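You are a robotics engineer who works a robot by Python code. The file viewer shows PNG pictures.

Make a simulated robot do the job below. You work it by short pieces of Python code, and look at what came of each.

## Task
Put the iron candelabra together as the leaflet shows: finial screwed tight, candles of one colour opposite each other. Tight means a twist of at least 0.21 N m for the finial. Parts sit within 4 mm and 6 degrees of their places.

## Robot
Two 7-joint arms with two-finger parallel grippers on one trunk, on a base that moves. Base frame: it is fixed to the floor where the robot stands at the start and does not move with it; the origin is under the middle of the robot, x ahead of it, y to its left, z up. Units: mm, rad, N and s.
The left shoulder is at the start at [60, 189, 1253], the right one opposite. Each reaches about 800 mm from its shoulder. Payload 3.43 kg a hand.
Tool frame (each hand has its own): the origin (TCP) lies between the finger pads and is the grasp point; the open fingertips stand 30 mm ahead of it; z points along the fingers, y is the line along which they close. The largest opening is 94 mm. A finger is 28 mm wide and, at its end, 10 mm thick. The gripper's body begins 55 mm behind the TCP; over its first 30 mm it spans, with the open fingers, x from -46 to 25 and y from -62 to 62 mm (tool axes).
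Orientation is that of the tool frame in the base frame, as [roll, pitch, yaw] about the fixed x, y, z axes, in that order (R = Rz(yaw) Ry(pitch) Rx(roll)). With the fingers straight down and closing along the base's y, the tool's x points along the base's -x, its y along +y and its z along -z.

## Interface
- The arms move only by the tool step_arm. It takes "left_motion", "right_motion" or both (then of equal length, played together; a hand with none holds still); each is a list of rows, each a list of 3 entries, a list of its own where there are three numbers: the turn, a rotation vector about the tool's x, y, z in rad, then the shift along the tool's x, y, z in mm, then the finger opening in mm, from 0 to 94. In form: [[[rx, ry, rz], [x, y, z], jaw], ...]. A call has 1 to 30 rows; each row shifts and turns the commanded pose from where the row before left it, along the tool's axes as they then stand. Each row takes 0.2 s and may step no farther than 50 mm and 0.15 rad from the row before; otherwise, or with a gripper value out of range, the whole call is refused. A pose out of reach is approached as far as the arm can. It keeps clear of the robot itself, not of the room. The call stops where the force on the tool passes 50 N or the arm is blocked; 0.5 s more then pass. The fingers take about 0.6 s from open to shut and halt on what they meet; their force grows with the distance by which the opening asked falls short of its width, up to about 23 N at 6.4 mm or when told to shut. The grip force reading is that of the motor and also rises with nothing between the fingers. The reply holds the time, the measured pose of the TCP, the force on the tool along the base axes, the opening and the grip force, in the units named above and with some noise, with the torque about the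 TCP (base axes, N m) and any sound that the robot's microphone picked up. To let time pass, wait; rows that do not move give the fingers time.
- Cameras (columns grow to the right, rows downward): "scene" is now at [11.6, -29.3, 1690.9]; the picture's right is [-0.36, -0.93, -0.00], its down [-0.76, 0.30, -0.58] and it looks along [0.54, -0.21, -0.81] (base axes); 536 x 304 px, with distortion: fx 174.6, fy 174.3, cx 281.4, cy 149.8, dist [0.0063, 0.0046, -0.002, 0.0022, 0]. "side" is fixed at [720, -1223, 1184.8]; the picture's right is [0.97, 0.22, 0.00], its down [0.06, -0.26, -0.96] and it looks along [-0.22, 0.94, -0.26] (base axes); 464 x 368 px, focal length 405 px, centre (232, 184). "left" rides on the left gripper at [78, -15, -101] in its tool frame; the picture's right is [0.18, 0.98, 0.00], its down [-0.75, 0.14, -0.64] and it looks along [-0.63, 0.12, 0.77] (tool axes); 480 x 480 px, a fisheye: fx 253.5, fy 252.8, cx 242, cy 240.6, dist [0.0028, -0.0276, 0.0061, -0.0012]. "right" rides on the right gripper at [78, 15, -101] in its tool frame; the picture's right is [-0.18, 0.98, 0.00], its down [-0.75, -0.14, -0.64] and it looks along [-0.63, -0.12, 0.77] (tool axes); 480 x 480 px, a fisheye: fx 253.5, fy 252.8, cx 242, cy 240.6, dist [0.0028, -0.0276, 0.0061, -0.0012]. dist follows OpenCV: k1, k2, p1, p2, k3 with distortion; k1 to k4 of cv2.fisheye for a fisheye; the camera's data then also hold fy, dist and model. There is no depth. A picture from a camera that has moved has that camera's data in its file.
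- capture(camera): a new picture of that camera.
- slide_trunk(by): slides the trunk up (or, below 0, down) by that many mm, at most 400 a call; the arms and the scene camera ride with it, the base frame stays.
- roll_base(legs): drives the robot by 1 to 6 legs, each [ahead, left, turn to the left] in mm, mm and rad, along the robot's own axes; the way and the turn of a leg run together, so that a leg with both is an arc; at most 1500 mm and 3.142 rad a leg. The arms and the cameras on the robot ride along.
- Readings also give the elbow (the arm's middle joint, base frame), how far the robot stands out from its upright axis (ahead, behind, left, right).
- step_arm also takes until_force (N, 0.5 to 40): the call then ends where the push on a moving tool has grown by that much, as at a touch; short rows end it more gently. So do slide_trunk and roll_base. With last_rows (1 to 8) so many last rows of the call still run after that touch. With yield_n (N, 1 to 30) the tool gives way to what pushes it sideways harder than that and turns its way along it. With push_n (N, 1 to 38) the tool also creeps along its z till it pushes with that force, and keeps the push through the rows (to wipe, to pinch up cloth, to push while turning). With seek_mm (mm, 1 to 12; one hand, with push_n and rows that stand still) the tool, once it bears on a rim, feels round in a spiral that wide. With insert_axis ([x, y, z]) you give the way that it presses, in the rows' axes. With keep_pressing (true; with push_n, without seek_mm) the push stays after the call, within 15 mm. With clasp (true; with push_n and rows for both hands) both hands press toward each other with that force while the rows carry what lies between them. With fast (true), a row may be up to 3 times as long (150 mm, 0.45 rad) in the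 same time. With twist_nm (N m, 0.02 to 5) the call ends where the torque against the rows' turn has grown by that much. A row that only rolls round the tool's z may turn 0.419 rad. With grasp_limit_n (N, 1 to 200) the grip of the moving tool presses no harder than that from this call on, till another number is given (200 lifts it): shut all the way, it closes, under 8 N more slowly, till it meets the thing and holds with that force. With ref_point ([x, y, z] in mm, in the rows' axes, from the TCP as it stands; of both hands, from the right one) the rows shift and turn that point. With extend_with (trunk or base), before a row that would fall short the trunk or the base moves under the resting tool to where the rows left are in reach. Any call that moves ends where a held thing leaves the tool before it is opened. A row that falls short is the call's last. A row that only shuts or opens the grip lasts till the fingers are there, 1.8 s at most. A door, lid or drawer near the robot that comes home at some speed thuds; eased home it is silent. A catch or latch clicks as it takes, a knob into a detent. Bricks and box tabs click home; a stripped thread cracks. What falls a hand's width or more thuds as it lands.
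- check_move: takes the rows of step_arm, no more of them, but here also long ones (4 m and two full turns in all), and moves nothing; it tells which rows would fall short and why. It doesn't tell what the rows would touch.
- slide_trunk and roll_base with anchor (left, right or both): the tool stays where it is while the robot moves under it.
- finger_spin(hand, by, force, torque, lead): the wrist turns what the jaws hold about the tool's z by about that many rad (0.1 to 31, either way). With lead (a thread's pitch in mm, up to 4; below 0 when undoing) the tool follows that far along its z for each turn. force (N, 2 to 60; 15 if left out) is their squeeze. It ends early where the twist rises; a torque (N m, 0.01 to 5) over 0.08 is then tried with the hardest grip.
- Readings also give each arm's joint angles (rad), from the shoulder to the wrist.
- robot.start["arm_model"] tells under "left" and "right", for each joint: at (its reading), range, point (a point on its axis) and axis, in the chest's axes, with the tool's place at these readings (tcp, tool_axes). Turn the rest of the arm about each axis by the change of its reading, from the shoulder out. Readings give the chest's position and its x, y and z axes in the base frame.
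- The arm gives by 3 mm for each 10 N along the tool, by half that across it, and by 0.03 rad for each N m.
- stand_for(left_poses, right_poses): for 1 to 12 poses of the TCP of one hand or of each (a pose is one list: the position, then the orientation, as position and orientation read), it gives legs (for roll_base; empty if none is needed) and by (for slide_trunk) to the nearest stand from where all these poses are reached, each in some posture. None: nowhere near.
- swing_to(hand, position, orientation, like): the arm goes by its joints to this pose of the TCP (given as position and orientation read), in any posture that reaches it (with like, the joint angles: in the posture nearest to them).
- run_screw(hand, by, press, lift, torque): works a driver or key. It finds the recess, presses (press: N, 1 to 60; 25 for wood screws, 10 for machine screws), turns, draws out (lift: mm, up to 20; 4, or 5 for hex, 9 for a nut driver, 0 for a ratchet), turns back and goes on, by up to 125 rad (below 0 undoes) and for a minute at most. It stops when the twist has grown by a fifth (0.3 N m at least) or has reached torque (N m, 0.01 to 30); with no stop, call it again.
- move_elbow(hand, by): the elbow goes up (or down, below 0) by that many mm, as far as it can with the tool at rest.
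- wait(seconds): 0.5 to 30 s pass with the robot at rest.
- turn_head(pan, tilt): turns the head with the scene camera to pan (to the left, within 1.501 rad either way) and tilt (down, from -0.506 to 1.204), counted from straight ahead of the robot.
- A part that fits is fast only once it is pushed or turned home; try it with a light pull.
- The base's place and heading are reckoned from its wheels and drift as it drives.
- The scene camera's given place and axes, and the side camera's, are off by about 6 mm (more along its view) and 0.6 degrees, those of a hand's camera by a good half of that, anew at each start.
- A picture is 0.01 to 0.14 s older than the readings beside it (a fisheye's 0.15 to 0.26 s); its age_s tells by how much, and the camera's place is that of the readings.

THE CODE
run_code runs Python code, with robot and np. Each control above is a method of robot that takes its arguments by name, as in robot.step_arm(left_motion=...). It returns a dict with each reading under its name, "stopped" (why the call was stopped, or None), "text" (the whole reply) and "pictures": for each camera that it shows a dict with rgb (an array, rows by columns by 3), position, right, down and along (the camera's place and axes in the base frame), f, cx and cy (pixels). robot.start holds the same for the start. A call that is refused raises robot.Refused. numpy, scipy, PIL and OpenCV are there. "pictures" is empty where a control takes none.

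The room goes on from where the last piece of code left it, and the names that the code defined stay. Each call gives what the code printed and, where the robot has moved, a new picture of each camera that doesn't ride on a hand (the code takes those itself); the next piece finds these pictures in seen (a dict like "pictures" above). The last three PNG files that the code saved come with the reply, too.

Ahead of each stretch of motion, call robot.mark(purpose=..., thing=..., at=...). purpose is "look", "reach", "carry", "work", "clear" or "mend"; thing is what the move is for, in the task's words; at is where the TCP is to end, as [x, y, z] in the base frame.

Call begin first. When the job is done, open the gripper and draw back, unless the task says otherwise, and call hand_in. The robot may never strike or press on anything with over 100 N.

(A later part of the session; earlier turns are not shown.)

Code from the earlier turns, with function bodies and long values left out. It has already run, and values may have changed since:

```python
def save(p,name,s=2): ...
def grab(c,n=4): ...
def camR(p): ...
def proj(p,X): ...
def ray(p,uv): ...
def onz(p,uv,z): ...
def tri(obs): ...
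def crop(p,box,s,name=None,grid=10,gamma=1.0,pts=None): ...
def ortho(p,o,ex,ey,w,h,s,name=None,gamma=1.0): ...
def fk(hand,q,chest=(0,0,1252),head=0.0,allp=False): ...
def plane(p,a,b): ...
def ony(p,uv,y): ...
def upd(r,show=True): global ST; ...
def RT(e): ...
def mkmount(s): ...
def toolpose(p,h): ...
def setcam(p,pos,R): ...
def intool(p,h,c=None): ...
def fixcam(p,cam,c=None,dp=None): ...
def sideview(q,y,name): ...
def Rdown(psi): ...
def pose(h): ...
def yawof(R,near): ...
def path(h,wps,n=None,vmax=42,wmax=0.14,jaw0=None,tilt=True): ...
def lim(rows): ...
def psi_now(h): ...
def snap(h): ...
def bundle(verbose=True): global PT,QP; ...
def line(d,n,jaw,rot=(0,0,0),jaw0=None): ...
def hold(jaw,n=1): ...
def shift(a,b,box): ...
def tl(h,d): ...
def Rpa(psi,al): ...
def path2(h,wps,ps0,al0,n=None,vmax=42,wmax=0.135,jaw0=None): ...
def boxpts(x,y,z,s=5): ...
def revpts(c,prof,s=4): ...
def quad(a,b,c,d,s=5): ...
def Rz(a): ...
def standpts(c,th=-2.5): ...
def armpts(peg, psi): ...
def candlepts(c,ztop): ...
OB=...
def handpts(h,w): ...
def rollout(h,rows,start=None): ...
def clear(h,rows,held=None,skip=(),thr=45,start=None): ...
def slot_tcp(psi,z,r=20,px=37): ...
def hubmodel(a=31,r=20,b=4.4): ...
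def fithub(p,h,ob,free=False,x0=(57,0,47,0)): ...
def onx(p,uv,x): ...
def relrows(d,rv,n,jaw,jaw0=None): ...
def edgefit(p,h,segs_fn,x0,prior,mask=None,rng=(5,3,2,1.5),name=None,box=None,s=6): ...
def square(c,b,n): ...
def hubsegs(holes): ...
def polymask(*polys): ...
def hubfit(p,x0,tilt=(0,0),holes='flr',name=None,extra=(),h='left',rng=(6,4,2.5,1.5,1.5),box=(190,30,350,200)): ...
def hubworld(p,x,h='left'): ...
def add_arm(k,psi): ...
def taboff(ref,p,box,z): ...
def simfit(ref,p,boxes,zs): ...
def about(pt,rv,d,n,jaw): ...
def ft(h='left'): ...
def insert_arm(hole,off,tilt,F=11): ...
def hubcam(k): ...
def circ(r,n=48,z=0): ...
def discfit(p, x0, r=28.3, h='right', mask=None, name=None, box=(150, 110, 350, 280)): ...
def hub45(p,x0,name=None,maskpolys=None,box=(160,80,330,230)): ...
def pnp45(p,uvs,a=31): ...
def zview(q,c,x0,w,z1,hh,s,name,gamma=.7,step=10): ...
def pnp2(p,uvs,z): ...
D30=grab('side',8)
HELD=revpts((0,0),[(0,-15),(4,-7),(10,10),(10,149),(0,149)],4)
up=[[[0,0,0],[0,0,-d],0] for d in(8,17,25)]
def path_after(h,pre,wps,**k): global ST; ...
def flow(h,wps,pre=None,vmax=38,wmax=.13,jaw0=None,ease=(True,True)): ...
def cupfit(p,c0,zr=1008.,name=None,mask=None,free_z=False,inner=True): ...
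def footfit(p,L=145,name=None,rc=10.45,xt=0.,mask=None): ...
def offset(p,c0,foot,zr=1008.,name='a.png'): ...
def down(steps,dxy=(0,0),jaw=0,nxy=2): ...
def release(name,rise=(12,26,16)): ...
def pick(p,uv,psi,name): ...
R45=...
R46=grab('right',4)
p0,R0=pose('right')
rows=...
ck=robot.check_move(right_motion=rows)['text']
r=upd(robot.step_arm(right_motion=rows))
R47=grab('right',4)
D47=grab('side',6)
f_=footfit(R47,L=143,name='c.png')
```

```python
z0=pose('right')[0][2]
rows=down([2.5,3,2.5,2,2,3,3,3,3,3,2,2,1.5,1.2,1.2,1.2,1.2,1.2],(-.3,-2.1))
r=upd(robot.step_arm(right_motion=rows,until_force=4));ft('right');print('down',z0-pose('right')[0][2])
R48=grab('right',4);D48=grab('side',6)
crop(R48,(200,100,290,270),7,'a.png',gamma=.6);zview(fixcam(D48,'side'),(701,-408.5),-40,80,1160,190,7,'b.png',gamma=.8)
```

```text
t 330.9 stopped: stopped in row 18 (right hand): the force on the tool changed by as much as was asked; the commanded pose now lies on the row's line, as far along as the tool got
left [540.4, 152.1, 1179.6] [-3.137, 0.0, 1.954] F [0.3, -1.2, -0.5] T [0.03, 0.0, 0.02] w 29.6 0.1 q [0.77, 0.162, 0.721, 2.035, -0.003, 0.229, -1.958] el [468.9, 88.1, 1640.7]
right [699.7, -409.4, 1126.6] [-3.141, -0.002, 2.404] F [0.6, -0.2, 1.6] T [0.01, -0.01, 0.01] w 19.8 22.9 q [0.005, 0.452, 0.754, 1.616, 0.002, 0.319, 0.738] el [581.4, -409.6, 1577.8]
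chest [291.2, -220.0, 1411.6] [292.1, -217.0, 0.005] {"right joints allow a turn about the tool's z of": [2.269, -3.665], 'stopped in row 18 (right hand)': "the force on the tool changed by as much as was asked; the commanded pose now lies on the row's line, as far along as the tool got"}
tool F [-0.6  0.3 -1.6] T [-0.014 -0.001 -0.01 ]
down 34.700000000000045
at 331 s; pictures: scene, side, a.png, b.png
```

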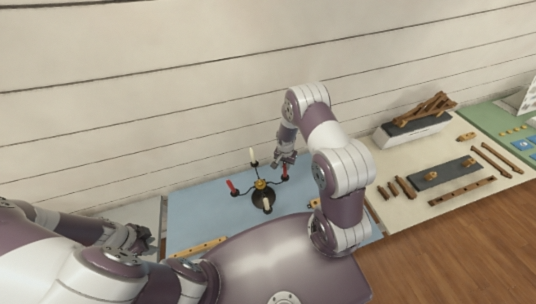

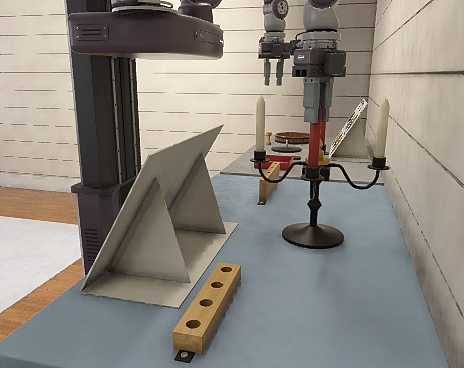

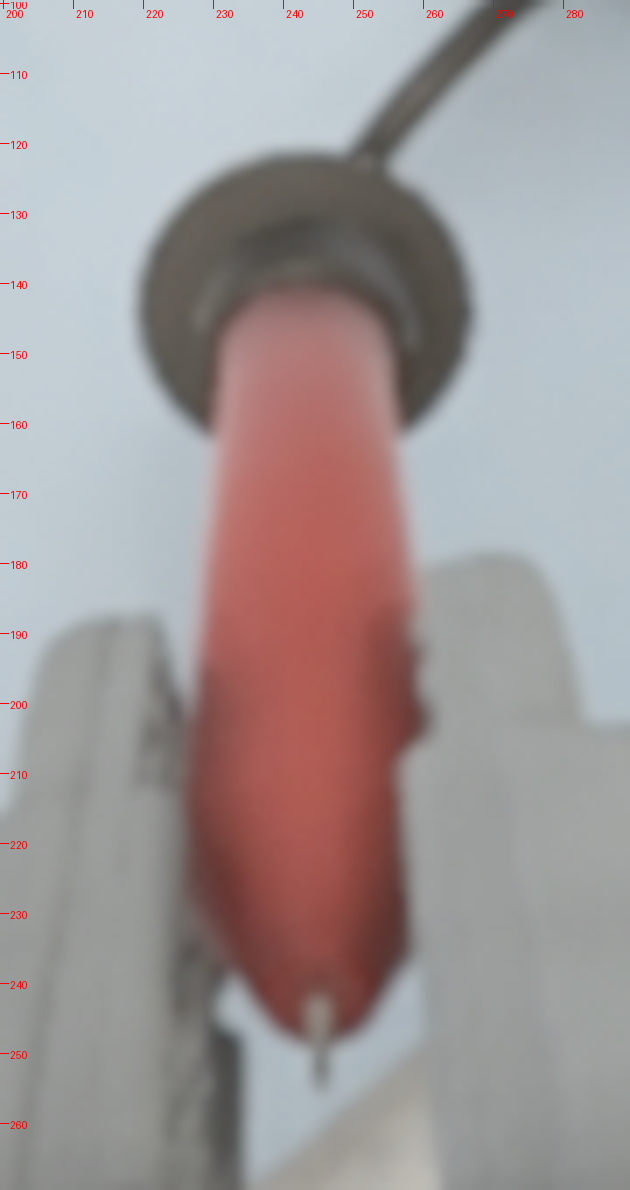

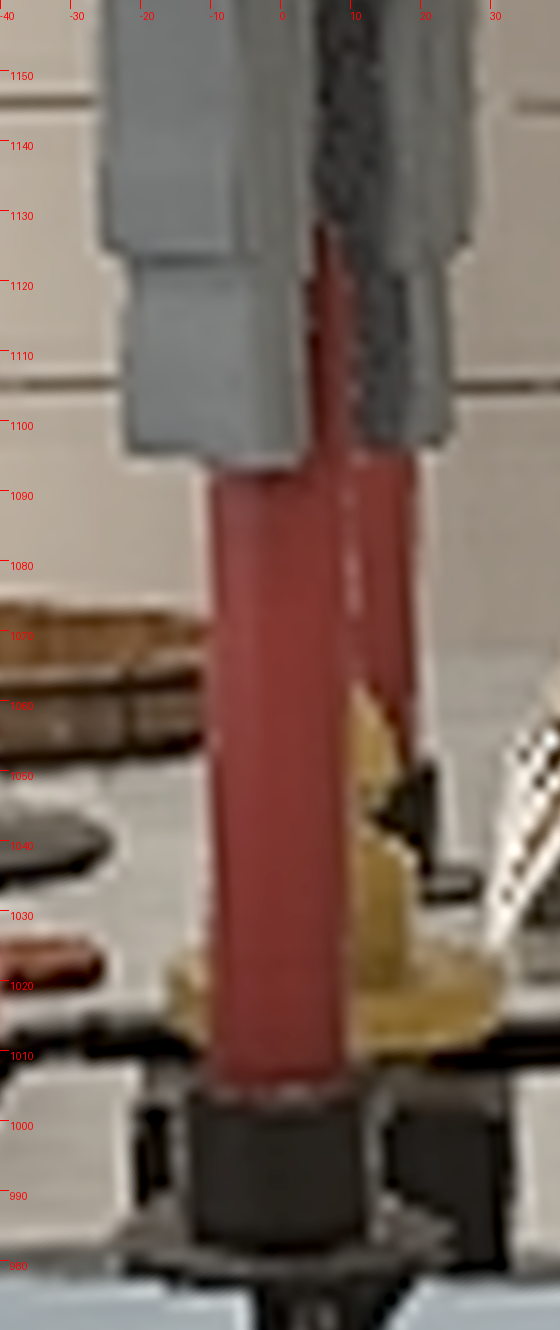

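```python
OB['k4']=revpts((700,-409.5),[(11,990),(11,1122),(4,1138),(0,1146)])
p0,R0=pose('right')
pre=hold(38)+[[[0,0,0],(R0.T@np.array([0,0,d])).tolist(),40] for d in(12,24,22)]
rows=flow('right',[((p0[0]-2,p0[1]-25,1202),134,44),((680,-550,1210),115,50)],pre=pre,vmax=40)
print(lim(rows));clear('right',rows,thr=55)
ck=robot.check_move(right_motion=rows)['text'];print(ck[:400])
if ck.startswith('every'):
    robot.mark(purpose='clear',thing='second red candle',at=[680,-550,1210])
    r=upd(robot.step_arm(right_motion=rows));print(r['text'][:200])
    R49=grab('right',4);D49=grab('side',8);S49=grab('scene',6)
    crop(D49,(235,80,405,260),7,'a.png',gamma=.75);crop(S49,(210,130,320,225),10,'b.png',gamma=.8);save(R49,'c.png',2)
```

```text
(9, np.float64(0.103), np.float64(36.2))
clear right {('fing', 'k4'): (6, 1), ('body', 'k4'): (36, 1)}
every row is in reach
t 333.5 stopped: None
left [539.9, 152.3, 1180.8] [-3.137, 0.0, 1.954] F [-0.3, 0.1, -0.1] T [0.02, -0.04, -0.01] w 29.6 0.0 q [0.77, 0.162, 0.721, 2.035, -0.003, 0.229, -1.96] el [468.9, 88.1, 1640.7]
right [680.9, -550.4, 1210.8] [3.138, 0.003, 2.01] F [-1.0, -0.1, 0.1] T [-0.01, 0.01, 0.02] w 49.8 0.0 q [0.408, 0.272, 0.648, 1.695, 0.002, 0.522, 0.726] el [526.7, -484.4, 1636.6]
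chest [290.9, -221.4, 1412.1] [292.1, -217.0, 0.005] {"right joints allow a turn about the tool's z of": [2.269, -3.665]}
time: 333.5
left_position: [539.9, 152.3, 1180.8]
left_orientation: [-3.137, 0.0, 1.954]
left_force: [-0.3, 0.1, -0.1]
left_torque: [0.02, -0.04, -0.01]
left_width: 29.6
left_finger_force: 0.0
left_jo
at 334 s; pictures: scene, side, a.png, b.png, c.png
```

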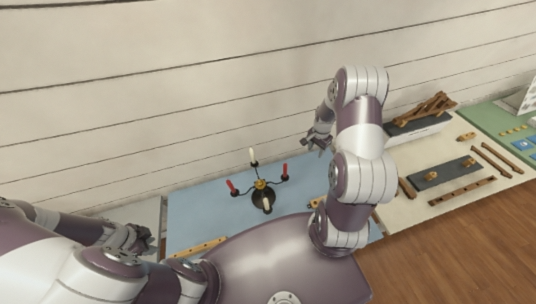

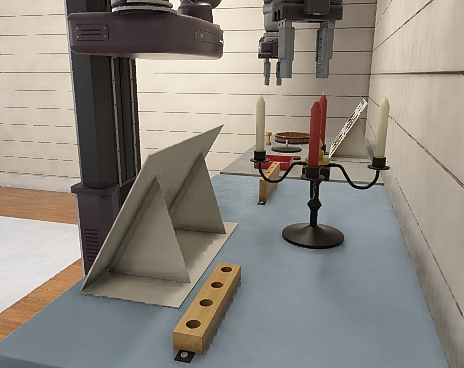

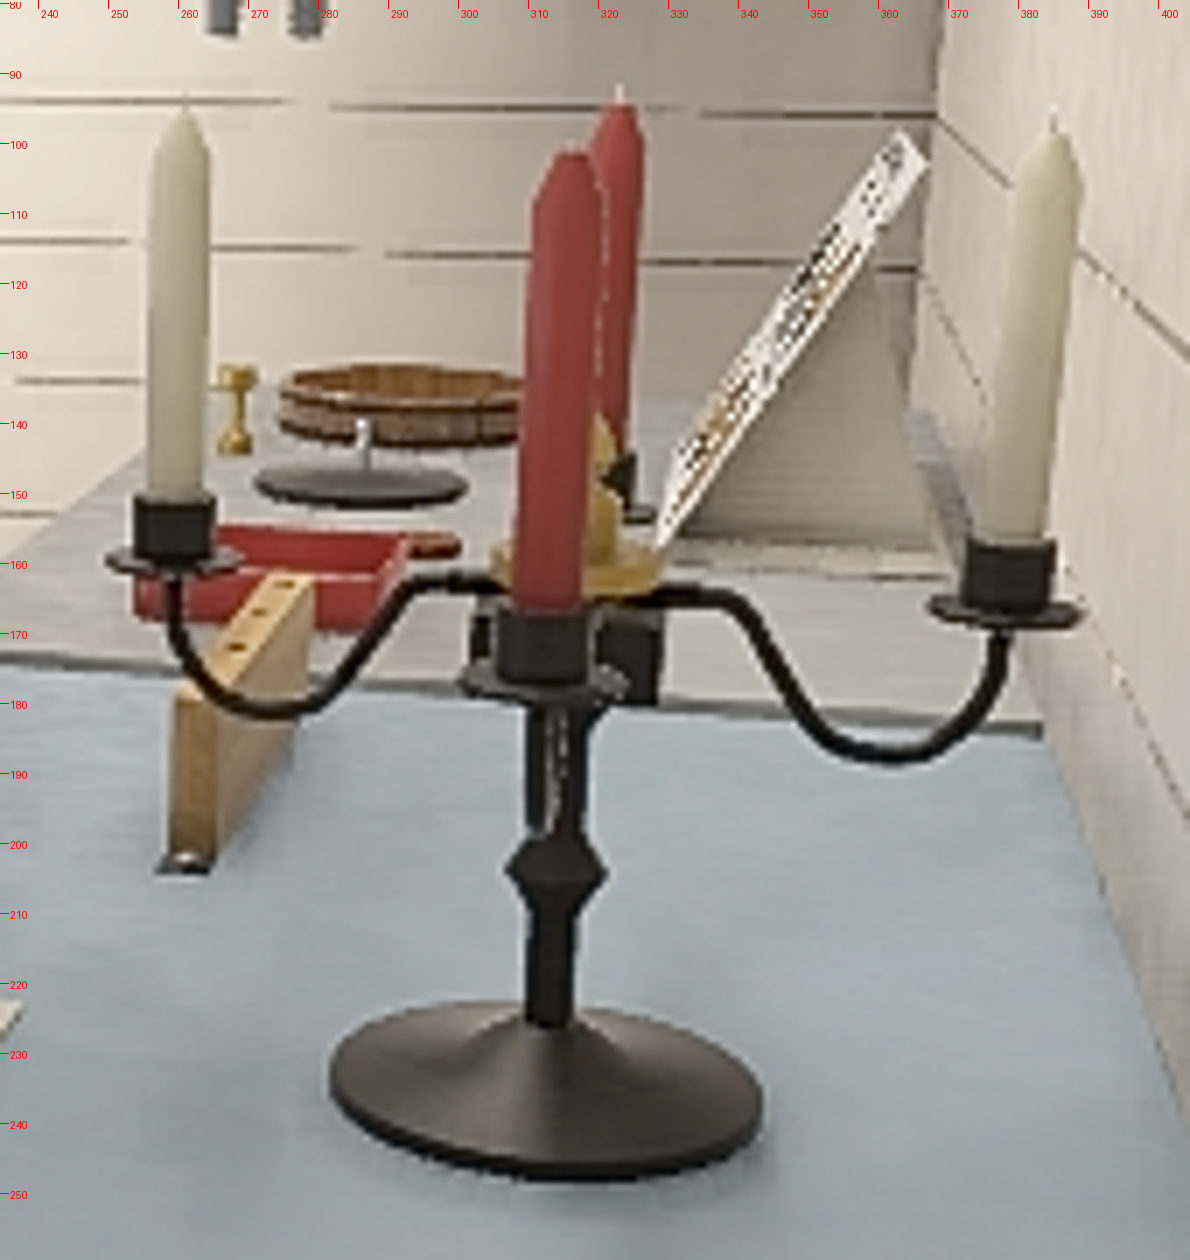

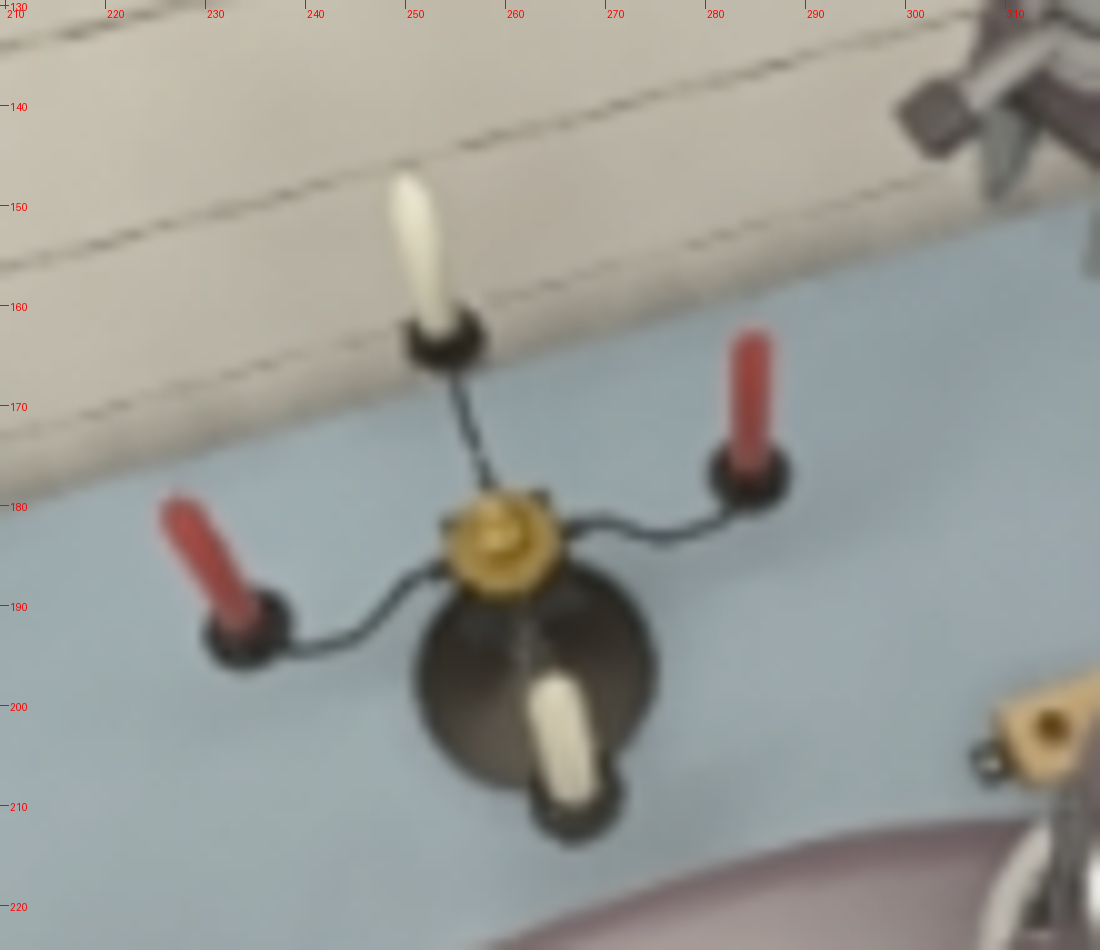

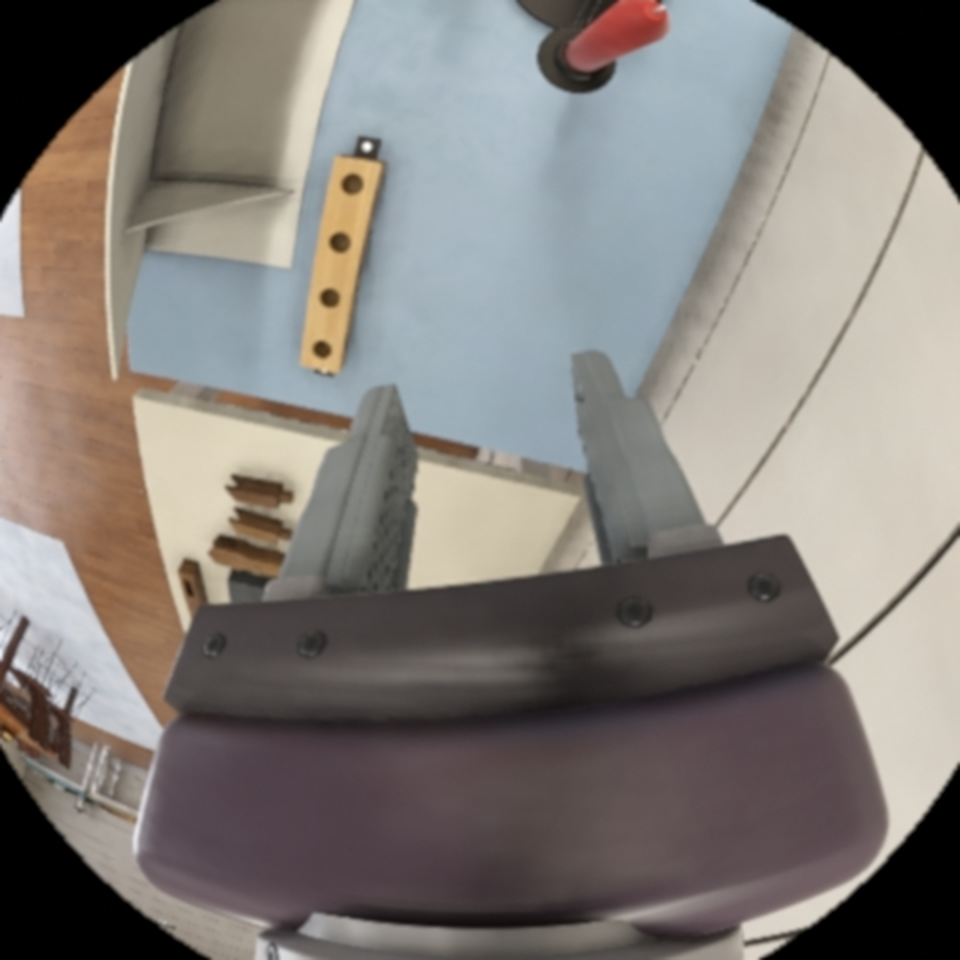

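```python
qd=fixcam(D49,'side');qs=fixcam(S49,'scene')
tops={'near':((265.1,198.0),(260.9,95.3),(266.8,208.2),(259.5,150.6)),'far':((250.0,147.6),(385.0,98.3),(253.4,161.4),(379,156.6)),
      'left':((227.3,180.2),(322.9,94.2),(233.1,190.6),(319.2,144.4)),'right':((284.7,163.7),(316.3,101.2),(284.4,175.3),(312.3,166))}
for k,(a,b,c,d) in tops.items():
    T,e1=tri([(qs,a),(qd,b)]);B,e2=tri([(qs,c),(qd,d)]);v=T-B
    print(k,'top',T.round(1),'cup',B.round(1),'above rim',v[2].round(1),'lean deg',np.degrees(np.hypot(v[0],v[1])/v[2]).round(1))
print('stand moved px',shift(D30,D49,(278,215,348,252)))
```

```text
near top [ 568.8 -270.7 1136.5] cup [ 567.4 -267.5 1005.8] above rim 130.7 lean deg 1.5
far top [ 842.1 -278.9 1135.3] cup [ 841.  -278.1 1006.8] above rim 128.6 lean deg 0.6
left top [ 706.9 -138.4 1134.9] cup [ 708.1 -136.  1006.6] above rim 128.3 lean deg 1.2
right top [ 698.1 -408.4 1132.7] cup [ 699.2 -409.4 1005.7] above rim 127.0 lean deg 0.7
stand moved px [ 0.02 -0.03]
at 334 s; pictures: none, as the robot has not moved
```

Request:
hand_in()

```text
Handed in.
```

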